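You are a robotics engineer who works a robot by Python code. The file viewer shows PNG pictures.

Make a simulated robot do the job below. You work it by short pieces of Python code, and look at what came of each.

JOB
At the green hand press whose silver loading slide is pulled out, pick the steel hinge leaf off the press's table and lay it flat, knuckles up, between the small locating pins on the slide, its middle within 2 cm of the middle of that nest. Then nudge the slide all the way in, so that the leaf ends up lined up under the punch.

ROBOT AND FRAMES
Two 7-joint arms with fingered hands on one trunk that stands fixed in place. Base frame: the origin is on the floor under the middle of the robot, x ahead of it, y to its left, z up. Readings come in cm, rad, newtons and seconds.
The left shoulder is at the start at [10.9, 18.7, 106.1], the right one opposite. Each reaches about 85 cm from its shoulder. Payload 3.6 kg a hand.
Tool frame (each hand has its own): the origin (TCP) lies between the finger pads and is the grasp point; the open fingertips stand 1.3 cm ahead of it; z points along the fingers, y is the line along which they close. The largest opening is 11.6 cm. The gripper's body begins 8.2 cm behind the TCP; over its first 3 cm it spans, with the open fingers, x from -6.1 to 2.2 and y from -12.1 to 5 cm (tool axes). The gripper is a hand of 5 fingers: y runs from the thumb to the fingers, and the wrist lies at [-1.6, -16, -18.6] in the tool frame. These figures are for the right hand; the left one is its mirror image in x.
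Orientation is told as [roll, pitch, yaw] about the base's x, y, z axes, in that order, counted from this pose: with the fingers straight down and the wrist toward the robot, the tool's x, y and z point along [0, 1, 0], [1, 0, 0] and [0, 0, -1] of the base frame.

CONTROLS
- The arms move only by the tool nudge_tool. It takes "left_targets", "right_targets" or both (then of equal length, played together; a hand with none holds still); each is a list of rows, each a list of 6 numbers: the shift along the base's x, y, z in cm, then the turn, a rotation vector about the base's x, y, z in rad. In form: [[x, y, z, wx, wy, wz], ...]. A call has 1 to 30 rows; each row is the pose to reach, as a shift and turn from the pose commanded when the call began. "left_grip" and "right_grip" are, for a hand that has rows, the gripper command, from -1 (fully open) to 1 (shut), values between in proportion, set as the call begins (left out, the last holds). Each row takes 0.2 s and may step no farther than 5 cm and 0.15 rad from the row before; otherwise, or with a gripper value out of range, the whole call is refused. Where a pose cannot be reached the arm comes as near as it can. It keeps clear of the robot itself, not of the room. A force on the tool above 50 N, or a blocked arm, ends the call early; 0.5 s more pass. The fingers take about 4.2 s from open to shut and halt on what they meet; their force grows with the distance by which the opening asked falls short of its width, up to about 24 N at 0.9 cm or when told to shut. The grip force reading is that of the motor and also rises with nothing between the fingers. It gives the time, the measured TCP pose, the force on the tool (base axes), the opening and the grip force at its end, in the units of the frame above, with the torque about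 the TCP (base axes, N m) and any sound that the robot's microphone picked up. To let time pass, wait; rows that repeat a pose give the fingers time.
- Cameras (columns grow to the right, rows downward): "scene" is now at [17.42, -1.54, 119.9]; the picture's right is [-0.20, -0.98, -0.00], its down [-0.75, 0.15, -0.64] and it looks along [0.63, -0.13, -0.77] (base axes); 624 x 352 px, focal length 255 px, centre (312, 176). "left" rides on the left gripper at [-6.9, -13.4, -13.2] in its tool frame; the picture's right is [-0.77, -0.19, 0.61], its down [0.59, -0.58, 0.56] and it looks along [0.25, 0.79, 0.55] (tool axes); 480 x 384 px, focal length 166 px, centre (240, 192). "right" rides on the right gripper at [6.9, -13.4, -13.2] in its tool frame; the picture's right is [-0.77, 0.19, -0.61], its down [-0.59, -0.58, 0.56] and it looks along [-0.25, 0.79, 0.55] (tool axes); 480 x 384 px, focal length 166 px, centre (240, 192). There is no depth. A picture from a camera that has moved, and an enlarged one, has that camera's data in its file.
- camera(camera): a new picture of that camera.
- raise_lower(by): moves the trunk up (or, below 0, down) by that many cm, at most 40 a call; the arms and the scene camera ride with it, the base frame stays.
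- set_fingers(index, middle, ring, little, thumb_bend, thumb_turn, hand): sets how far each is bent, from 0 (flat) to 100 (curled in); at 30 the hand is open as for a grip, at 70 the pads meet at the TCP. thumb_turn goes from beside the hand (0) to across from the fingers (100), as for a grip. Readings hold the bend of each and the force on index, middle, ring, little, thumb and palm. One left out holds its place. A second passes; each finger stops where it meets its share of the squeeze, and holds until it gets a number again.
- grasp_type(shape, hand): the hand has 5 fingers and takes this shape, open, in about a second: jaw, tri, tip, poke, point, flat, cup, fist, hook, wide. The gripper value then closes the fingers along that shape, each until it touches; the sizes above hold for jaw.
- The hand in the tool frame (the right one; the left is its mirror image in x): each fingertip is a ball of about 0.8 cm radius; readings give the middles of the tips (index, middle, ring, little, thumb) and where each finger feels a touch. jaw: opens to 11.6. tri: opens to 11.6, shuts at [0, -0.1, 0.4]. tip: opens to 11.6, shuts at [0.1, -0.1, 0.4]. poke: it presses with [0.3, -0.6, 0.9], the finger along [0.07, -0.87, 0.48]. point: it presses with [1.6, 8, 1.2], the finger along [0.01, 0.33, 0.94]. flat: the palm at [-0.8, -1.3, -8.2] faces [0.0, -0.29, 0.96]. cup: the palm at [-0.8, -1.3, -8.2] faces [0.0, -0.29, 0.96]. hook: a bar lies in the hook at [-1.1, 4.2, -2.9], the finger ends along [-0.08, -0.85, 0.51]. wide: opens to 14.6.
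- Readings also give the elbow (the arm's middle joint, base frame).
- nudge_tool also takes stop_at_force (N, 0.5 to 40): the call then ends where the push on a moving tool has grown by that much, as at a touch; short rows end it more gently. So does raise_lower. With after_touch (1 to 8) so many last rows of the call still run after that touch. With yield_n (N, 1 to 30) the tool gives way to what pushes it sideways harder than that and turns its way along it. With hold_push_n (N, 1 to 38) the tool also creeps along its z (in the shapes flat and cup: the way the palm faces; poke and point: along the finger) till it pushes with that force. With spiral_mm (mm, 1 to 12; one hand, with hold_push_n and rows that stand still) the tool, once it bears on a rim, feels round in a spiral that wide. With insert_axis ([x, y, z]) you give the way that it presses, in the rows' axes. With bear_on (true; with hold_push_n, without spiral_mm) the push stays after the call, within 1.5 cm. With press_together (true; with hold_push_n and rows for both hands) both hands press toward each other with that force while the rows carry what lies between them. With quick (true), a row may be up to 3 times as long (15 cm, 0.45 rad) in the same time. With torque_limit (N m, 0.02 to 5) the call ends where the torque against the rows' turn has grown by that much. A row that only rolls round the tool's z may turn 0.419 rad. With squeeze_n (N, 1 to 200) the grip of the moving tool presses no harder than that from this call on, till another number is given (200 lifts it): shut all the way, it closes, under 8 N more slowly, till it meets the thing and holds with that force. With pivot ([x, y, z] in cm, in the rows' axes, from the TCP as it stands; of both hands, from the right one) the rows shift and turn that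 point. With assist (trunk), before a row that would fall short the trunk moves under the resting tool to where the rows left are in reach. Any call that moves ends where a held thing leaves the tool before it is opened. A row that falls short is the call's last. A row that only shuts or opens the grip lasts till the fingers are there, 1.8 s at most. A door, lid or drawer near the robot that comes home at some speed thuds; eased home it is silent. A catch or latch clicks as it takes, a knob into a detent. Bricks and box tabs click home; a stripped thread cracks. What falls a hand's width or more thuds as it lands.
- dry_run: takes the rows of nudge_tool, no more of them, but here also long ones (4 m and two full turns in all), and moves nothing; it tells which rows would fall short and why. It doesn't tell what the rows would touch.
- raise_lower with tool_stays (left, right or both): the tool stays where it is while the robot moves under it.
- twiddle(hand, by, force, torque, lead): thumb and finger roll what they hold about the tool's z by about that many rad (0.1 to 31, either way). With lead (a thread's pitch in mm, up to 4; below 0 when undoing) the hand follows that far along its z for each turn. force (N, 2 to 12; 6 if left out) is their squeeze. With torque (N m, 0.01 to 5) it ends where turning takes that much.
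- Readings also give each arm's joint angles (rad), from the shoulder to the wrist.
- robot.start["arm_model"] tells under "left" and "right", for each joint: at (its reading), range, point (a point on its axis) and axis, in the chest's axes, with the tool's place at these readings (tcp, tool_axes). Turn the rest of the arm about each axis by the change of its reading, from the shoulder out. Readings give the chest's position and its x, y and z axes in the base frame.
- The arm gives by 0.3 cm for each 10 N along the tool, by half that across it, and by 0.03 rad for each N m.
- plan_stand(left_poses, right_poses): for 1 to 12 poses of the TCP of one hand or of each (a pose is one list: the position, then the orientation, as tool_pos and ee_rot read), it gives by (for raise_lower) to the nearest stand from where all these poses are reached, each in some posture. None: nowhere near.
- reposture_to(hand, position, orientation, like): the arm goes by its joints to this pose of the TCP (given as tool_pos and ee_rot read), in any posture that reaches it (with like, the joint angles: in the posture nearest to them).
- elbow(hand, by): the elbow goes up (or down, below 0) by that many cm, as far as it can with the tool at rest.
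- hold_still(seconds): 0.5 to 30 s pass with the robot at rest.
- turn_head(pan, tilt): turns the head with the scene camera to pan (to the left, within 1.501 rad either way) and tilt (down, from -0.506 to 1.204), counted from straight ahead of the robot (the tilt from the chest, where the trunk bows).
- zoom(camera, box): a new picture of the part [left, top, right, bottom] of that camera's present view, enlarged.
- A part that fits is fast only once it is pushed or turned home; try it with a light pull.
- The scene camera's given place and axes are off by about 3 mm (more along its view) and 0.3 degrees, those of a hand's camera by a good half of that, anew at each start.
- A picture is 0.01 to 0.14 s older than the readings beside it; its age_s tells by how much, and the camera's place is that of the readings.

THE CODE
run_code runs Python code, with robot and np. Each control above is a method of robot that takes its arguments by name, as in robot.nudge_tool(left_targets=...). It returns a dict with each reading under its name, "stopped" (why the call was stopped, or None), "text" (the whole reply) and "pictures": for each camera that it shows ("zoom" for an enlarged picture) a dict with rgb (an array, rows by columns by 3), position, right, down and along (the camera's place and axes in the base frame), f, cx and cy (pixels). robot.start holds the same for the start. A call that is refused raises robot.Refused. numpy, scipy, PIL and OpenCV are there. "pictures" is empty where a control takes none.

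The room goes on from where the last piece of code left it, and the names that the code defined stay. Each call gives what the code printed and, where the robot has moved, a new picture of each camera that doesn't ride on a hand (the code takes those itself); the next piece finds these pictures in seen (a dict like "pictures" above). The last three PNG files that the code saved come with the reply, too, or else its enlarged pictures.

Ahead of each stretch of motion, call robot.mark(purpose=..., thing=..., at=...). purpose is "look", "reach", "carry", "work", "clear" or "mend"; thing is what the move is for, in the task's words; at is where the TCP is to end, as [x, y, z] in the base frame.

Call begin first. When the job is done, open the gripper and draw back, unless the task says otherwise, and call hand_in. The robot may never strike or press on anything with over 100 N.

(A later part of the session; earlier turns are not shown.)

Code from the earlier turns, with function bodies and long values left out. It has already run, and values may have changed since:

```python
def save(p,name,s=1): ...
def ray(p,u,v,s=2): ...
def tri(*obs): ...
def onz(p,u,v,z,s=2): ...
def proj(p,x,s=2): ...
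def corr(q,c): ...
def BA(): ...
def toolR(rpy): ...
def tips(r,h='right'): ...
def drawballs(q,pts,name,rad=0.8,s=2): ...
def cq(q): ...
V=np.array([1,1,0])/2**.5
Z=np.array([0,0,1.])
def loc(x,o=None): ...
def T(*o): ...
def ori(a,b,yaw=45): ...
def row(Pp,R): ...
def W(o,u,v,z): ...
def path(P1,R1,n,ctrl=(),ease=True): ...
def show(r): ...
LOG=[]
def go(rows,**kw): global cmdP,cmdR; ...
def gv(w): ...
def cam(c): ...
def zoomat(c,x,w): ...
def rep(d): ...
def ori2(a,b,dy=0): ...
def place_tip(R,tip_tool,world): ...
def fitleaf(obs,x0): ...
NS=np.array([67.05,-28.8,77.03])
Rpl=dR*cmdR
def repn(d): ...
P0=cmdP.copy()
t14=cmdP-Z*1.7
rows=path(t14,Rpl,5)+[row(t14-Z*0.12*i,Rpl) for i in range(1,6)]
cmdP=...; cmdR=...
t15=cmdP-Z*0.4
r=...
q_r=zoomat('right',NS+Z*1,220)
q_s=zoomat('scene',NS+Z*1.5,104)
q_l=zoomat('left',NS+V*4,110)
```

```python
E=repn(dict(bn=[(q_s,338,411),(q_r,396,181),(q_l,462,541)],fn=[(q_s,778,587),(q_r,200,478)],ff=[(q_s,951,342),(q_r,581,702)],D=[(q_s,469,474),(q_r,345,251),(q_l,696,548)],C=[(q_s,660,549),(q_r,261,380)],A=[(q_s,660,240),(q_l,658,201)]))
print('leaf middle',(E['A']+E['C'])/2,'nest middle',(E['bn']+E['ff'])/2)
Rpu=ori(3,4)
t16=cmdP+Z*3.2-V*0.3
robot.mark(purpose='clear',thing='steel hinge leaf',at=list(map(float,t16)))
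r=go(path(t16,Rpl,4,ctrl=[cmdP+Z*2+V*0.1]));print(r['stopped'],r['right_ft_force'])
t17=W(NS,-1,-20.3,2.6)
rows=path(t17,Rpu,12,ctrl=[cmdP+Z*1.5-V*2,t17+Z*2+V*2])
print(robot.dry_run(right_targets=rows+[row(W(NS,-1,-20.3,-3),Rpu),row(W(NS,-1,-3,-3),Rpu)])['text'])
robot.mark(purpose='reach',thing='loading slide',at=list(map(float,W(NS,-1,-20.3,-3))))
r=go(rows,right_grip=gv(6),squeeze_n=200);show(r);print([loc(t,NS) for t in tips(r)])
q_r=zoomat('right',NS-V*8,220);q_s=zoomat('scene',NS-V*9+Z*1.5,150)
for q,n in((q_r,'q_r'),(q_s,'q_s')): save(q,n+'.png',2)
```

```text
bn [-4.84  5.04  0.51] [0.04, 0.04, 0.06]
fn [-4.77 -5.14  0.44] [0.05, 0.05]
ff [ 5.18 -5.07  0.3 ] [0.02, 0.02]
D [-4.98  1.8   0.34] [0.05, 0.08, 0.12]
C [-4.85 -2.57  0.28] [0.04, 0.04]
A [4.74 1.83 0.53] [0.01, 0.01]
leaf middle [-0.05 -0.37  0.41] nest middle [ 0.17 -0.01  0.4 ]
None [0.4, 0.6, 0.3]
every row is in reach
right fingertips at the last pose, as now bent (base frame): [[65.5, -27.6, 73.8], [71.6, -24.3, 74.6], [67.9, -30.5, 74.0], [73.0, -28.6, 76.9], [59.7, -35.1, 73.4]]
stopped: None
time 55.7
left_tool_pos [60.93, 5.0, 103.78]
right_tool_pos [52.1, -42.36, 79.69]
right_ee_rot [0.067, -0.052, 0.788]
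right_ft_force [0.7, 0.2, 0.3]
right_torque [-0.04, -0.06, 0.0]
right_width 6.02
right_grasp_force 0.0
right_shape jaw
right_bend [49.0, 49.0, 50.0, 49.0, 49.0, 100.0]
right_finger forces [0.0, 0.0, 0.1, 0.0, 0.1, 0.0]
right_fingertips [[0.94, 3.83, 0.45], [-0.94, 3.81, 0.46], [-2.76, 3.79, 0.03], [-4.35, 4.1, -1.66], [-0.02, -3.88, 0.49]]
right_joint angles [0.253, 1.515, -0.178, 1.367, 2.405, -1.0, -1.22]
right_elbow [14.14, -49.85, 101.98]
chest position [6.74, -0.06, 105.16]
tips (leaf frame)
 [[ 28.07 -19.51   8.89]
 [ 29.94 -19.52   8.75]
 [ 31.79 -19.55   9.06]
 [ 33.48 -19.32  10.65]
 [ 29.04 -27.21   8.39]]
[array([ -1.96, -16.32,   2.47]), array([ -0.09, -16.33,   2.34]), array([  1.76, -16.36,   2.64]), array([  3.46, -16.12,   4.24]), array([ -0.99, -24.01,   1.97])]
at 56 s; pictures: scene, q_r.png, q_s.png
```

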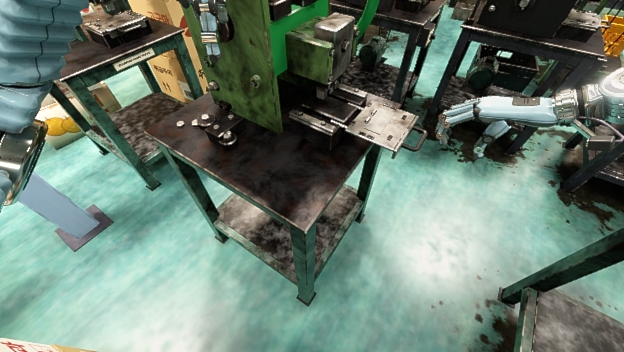

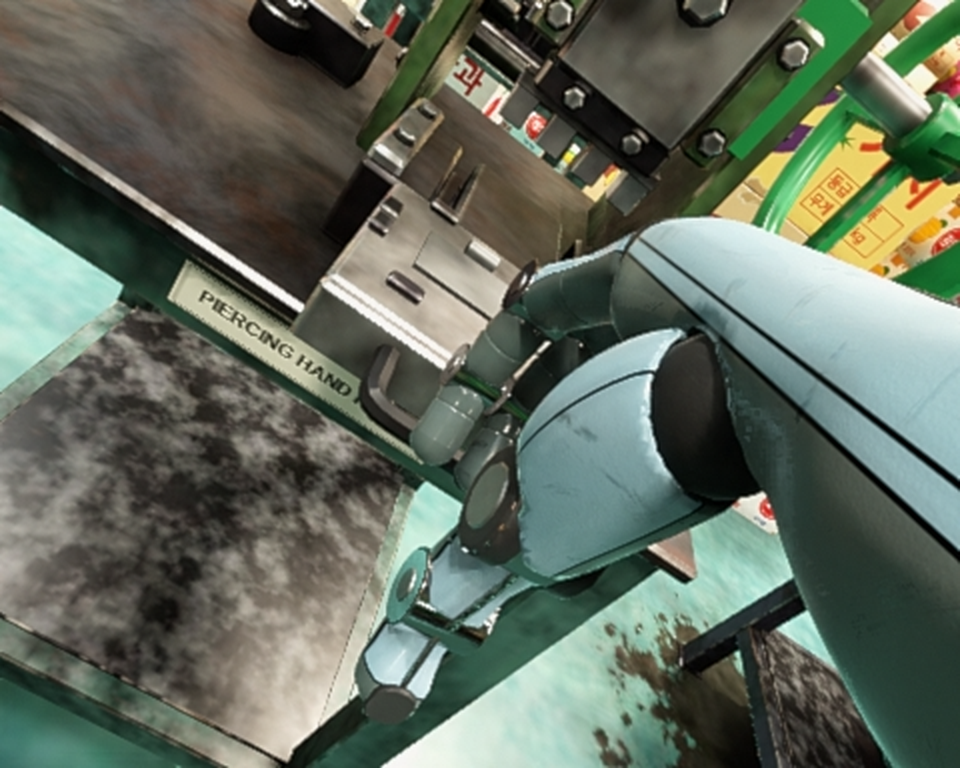

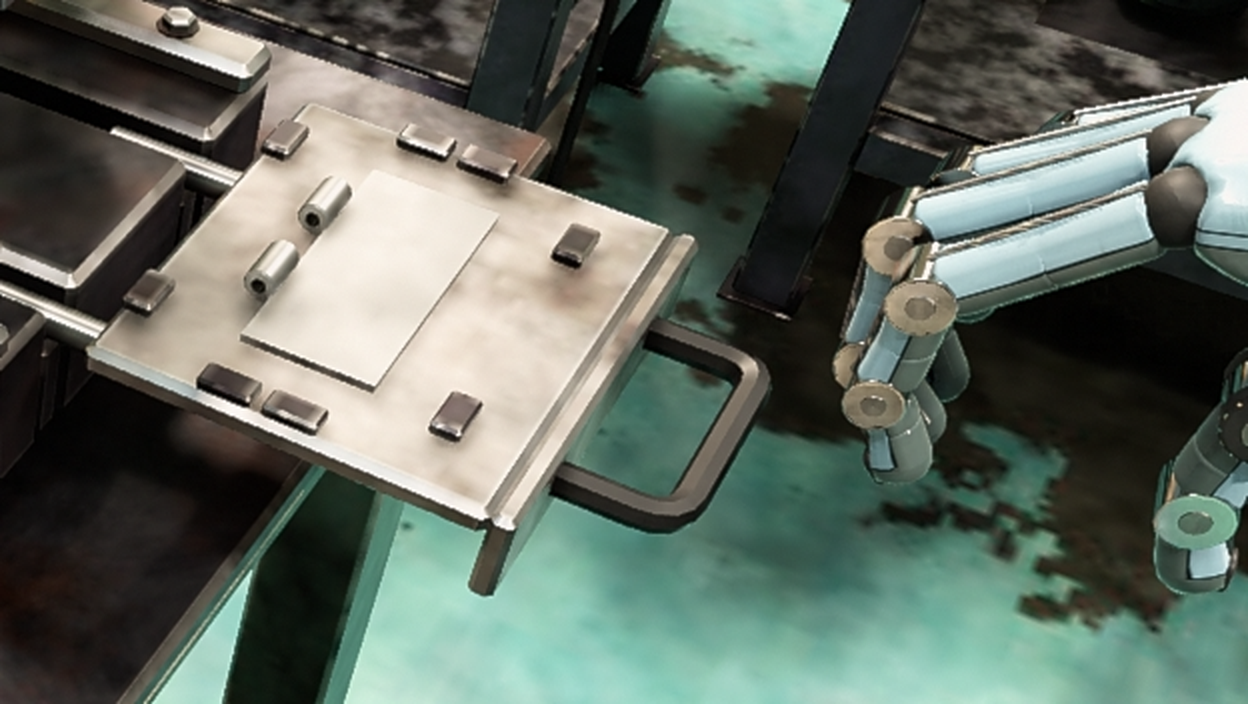

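```python
t18=W(NS,-1,-19.3,-3.1)
robot.mark(purpose='reach',thing='loading slide',at=list(map(float,t18)))
r=go(path(t18,Rpu,5,ctrl=[W(NS,-1,-20.3,-3.0)]));print(r['stopped'],r['right_ft_force'],r['right_finger forces'])
vs=list(np.linspace(-19.3,-4.3,19)[1:])+list(np.arange(-4.1,-1.85,0.2))
rows=[row(W(NS,-1,v,-3.1),Rpu) for v in vs];print(len(rows))
robot.mark(purpose='work',thing='loading slide',at=list(map(float,W(NS,-1,-3.2,-3.1))))
r=go(rows,stop_at_force=12);show(r);print(loc(r['right_tool_pos'],NS));print(r['text'][-300:])
q_s=zoomat('scene',NS+V*10,124);q_l=zoomat('left',NS+V*10,130);q_r=zoomat('right',NS+V*12,150)
for q,n in((q_r,'q_r'),(q_s,'q_s'),(q_l,'q_l')): save(q,n+'.png',2)
```

```text
None [0.4, -0.1, 0.0] [0.0, 0.1, 0.0, 0.1, 0.0, 0.1]
30
stopped: stopped in row 26 (right hand): the force on the tool changed by as much as was asked; the commanded pose now lies on the row's line, as far along as the tool got
time 65.1
left_tool_pos [60.9, 4.93, 103.75]
right_tool_pos [63.79, -30.64, 73.83]
right_ee_rot [0.062, -0.061, 0.791]
right_ft_force [-7.5, -5.3, 0.8]
right_torque [0.11, -0.2, 0.01]
right_width 5.95
right_grasp_force 0.1
right_shape jaw
right_bend [49.0, 50.0, 50.0, 49.0, 49.0, 100.0]
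right_finger forces [0.1, 9.4, 0.0, 0.1, 0.0, 0.0]
right_fingertips [[0.94, 3.83, 0.45], [-0.93, 3.67, 0.56], [-2.76, 3.79, 0.03], [-4.35, 4.1, -1.66], [-0.02, -3.88, 0.49]]
right_touch [None, [-1.01, 6.61, -1.61], None, None, None]
right_joint angles [0.785, 1.176, -0.565, 1.232, 2.046, -0.873, -0.986]
right_elbow [25.0, -45.02, 95.48]
chest position [6.67, -0.06, 105.17]
tips (leaf frame)
 [[ 28.03  -2.96   3.06]
 [ 29.89  -3.1    2.83]
 [ 31.75  -2.99   3.25]
 [ 33.44  -2.77   4.85]
 [ 29.03 -10.65   2.49]]
[-1.   -3.61 -3.2 ]
]
chest axes: [[0.9753, -0.0004, -0.2207], [0.0006, 1.0, 0.0007], [0.2207, -0.0008, 0.9753]]
head pan, tilt: [-0.199, 0.876]
heard: click
stopped in row 26 (right hand): the force on the tool changed by as much as was asked; the commanded pose now lies on the row's line, as far along as the tool got
at 65 s; pictures: scene, q_r.png, q_s.png, q_l.png
```

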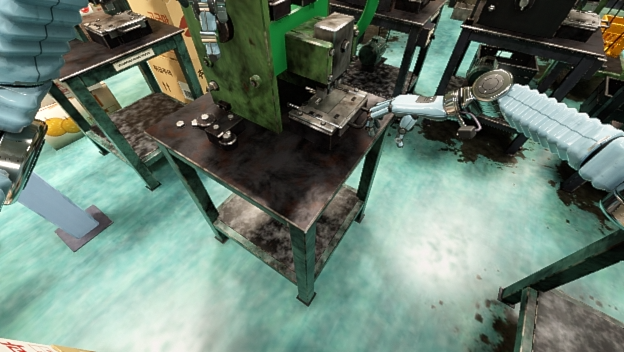

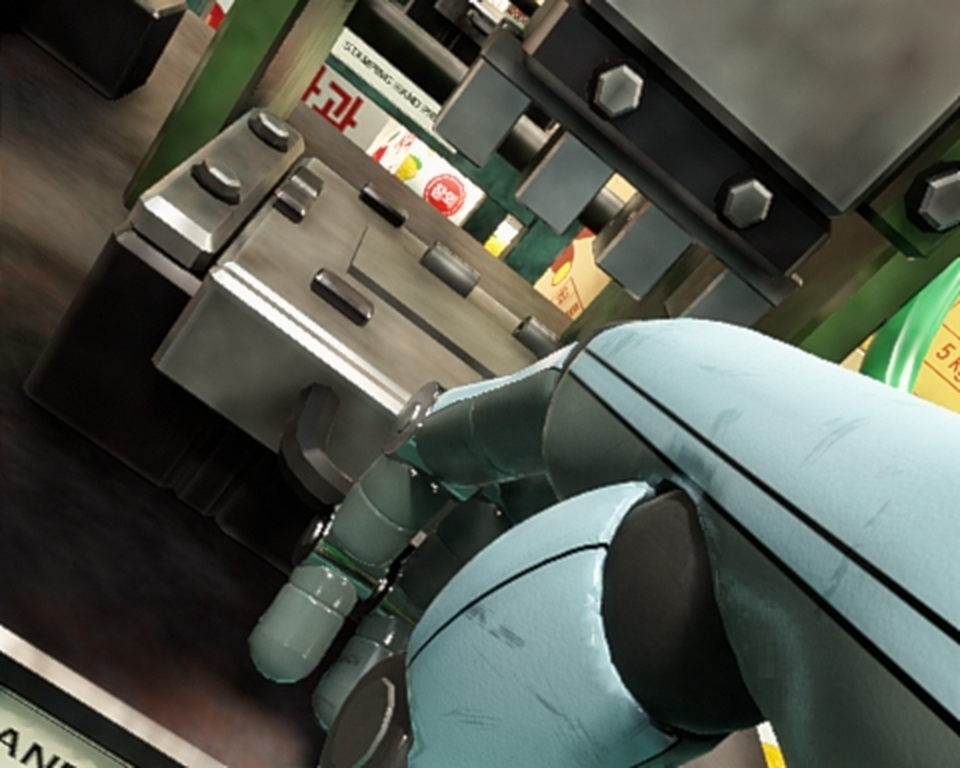

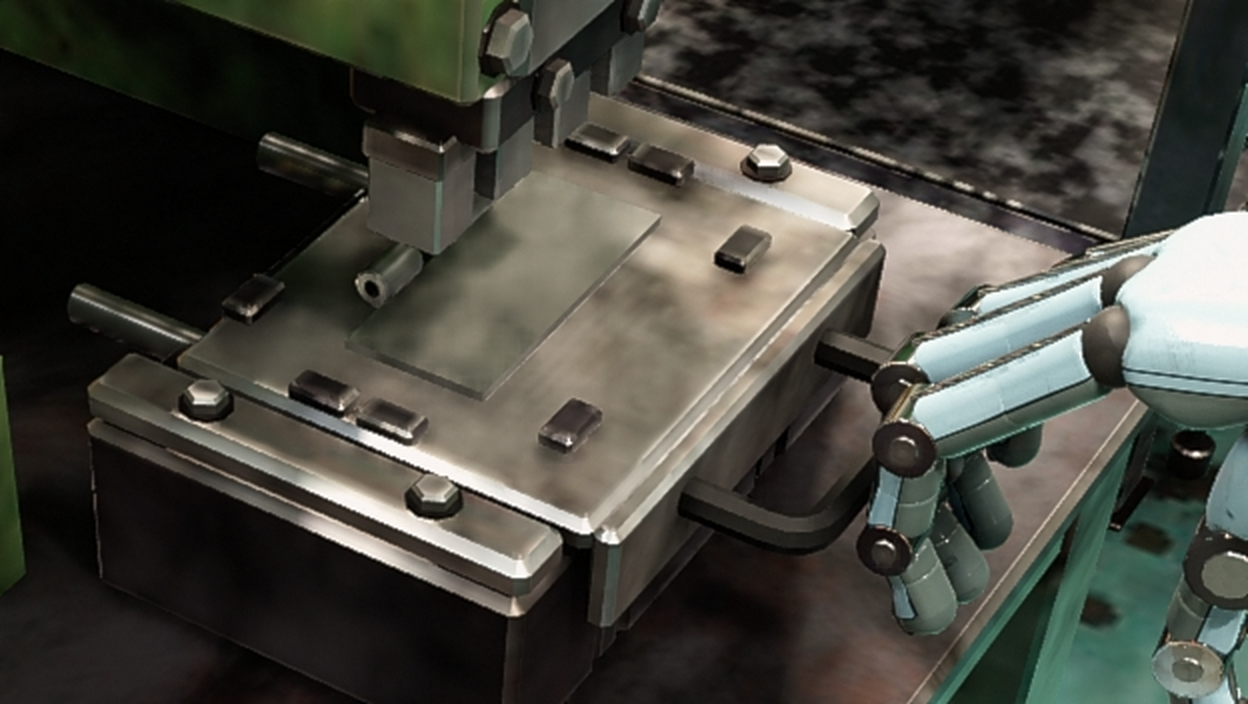

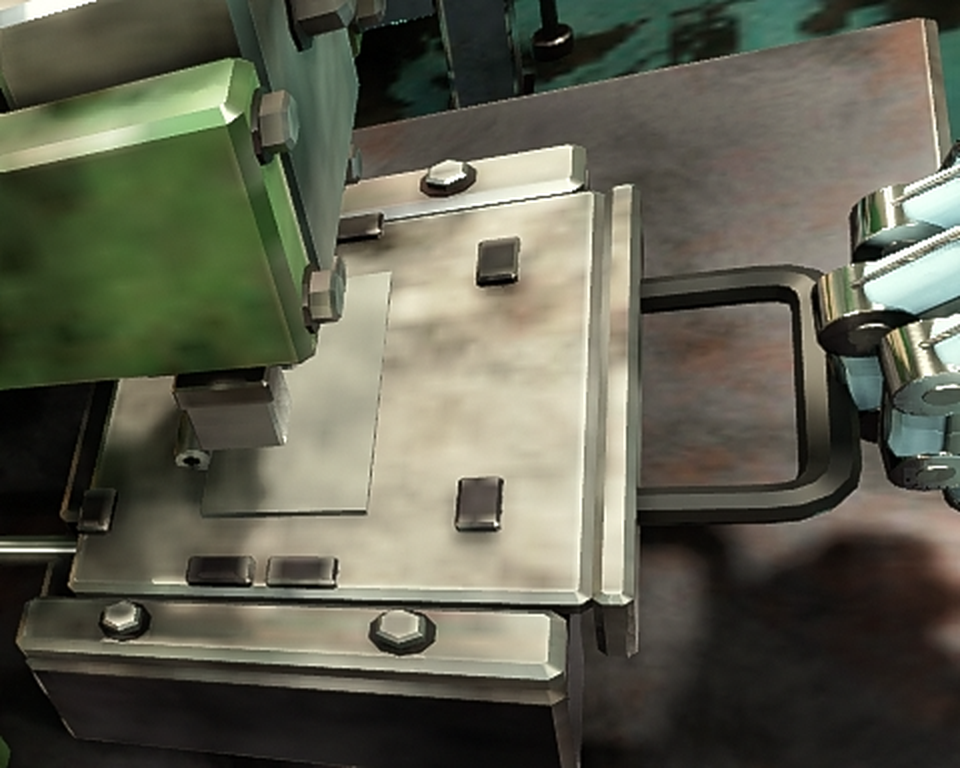

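```python
E=repn(dict(bn=[(q_s,254,294),(q_l,98,508),(q_r,386,199)],fn=[(q_s,571,420),(q_l,479,501),(q_r,346,290)],ff=[(q_s,744,244),(q_l,498,259)],sn1=[(q_s,324,387),(q_l,221,568)],sn2=[(q_s,392,416),(q_l,303,569)],
 D=[(q_s,345,341),(q_l,202,512),(q_r,366,227)],C=[(q_s,484,394),(q_l,367,510),(q_r,353,264)],B=[(q_s,662,214),(q_l,392,271)],
 p_front=[(q_s,437,253),(q_l,286,444),(q_r,434,130)],p_back=[(q_s,369,230),(q_l,200,450)],rail_b1=[(q_s,206,391),(q_l,122,614)],rail_b2=[(q_s,434,486),(q_l,402,626)]))
print('nest',(E['bn']+E['ff'])/2,'leaf plate',(E['D']+E['B'])/2,'punch v',(E['p_front']+E['p_back'])[1]/2,'bolster middle v',(E['rail_b1']+E['rail_b2'])[1]/2)
```

```text
bn [-4.97 19.81  0.67] [0.12, 0.1, 0.03]
fn [-4.93  9.71  0.62] [0.1, 0.09, 0.04]
ff [4.25 9.57 1.01] [0.01, 0.01]
sn1 [-7.78 15.65  1.1 ] [0.07, 0.07]
sn2 [-7.73 13.54  1.02] [0.07, 0.07]
D [-5.07 16.71  0.39] [0.14, 0.11, 0.07]
C [-5.04 12.32  0.46] [0.1, 0.1, 0.05]
B [ 4.35 12.23  0.97] [0.02, 0.02]
p_front [-5.35 13.73  4.4 ] [0.14, 0.12, 0.05]
p_back [-5.65 15.73  4.62] [0.01, 0.01]
rail_b1 [-9.58 18.2   1.03] [0.07, 0.07]
rail_b2 [-9.68 11.04  1.11] [0.05, 0.05]
nest [-0.36 14.69  0.84] leaf plate [-0.36 14.47  0.68] punch v 14.730560036248665 bolster middle v 14.618548868965735
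at 65 s; pictures: none, as the robot has not moved
```

```python
t19=cmdP-V*16+Z*8
ss=[0.07,0.2,0.37,0.55,0.72,0.86,0.96,1.0]
rows=[row(cmdP-V*16*s+Z*8*s*s,cmdR) for s in ss]
robot.mark(purpose='clear',thing='loading slide',at=list(map(float,t19)))
r=go(rows,right_grip=-1);show(r)
q_s=zoomat('scene',NS+V*10,124);q_l=zoomat('left',NS+V*10,130)
for q,n in((q_s,'q_s'),(q_l,'q_l')): save(q,n+'.png',2)
```

```text
stopped: None
time 67.2
left_tool_pos [60.99, 4.87, 103.73]
right_tool_pos [52.6, -41.82, 81.88]
right_ee_rot [0.067, -0.053, 0.787]
right_ft_force [-0.6, -0.4, -0.2]
right_torque [-0.02, 0.02, 0.01]
right_width 11.59
right_grasp_force 0.1
right_shape jaw
right_bend [30.0, 30.0, 30.0, 32.0, 30.0, 98.0]
right_finger forces [0.0, 0.0, 0.0, 0.1, 0.0, 0.0]
right_fingertips [[0.91, 6.59, 0.52], [-0.94, 6.57, 0.53], [-2.81, 6.77, 0.06], [-4.39, 6.49, -1.81], [0.02, -6.65, 0.39]]
right_joint angles [0.271, 1.564, -0.18, 1.393, 2.431, -0.995, -1.18]
right_elbow [14.31, -49.78, 103.69]
chest position [6.81, -0.02, 105.08]
tips (leaf frame)
 [[ 28.06 -16.02  11.16]
 [ 29.91 -16.03  11.02]
 [ 31.8  -15.84  11.38]
 [ 33.51 -16.21  13.12]
 [ 28.98 -29.24  10.53]]
at 67 s; pictures: scene, q_s.png, q_l.png
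```

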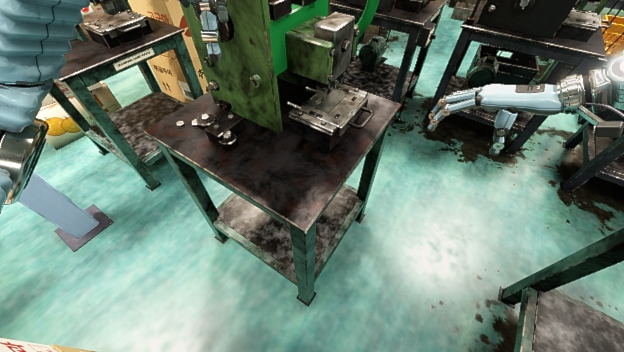

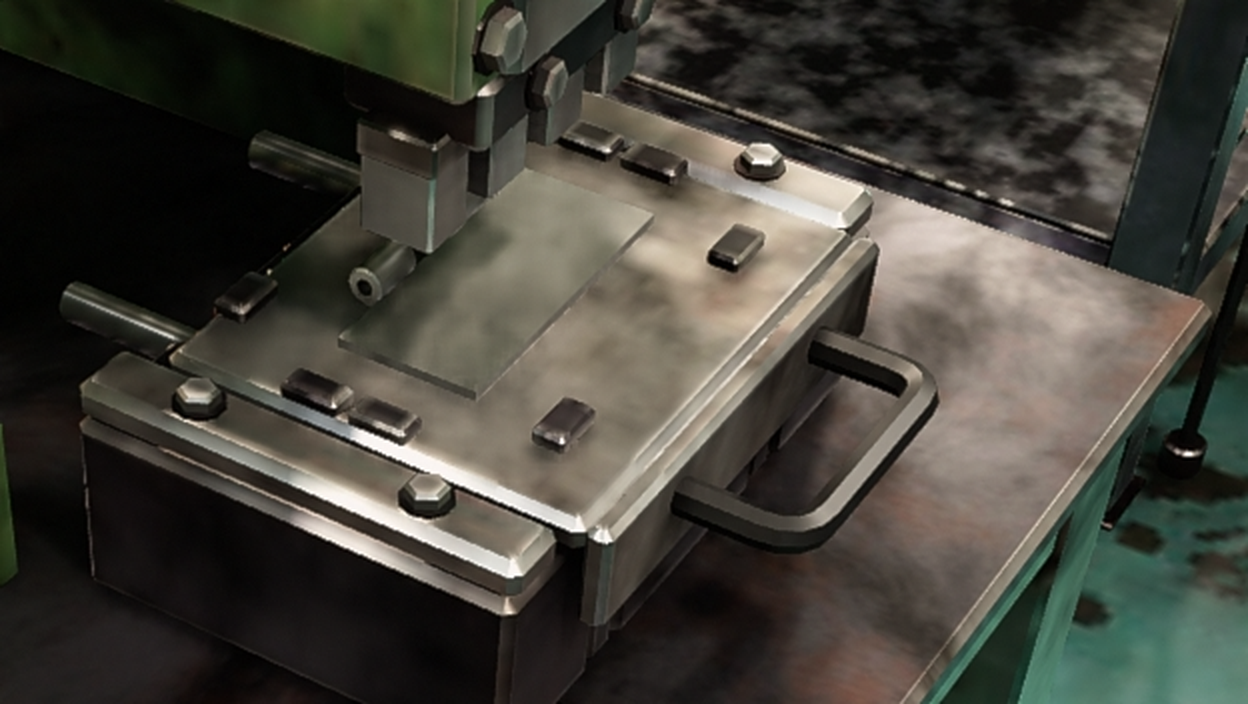

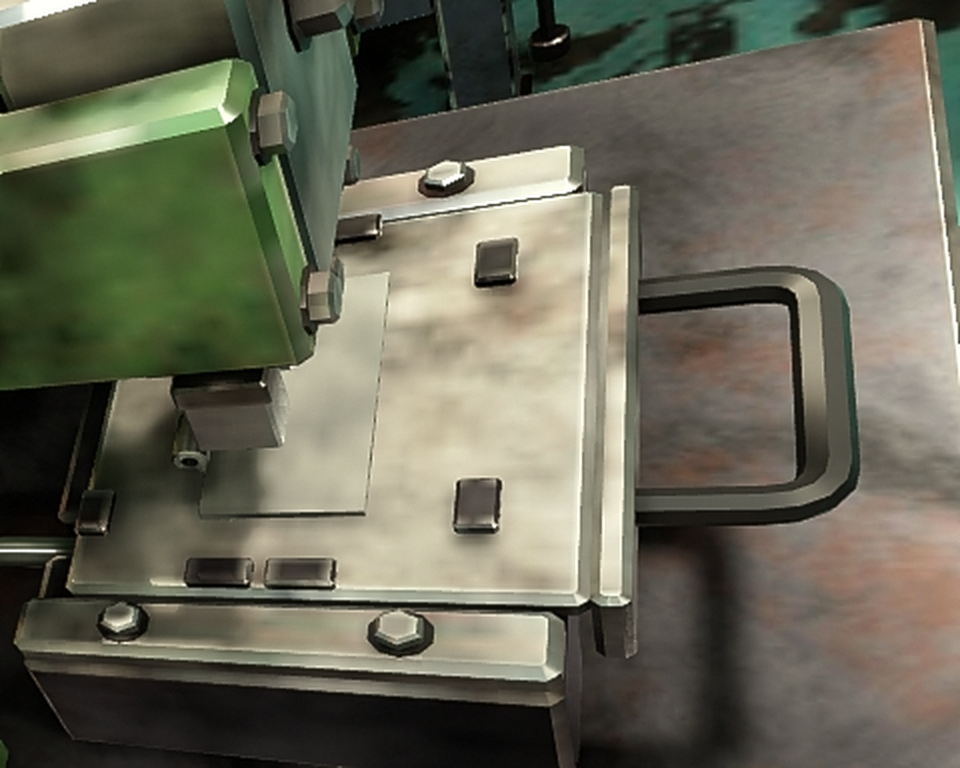

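Request:
hand_in()

```text
Handed in.
```

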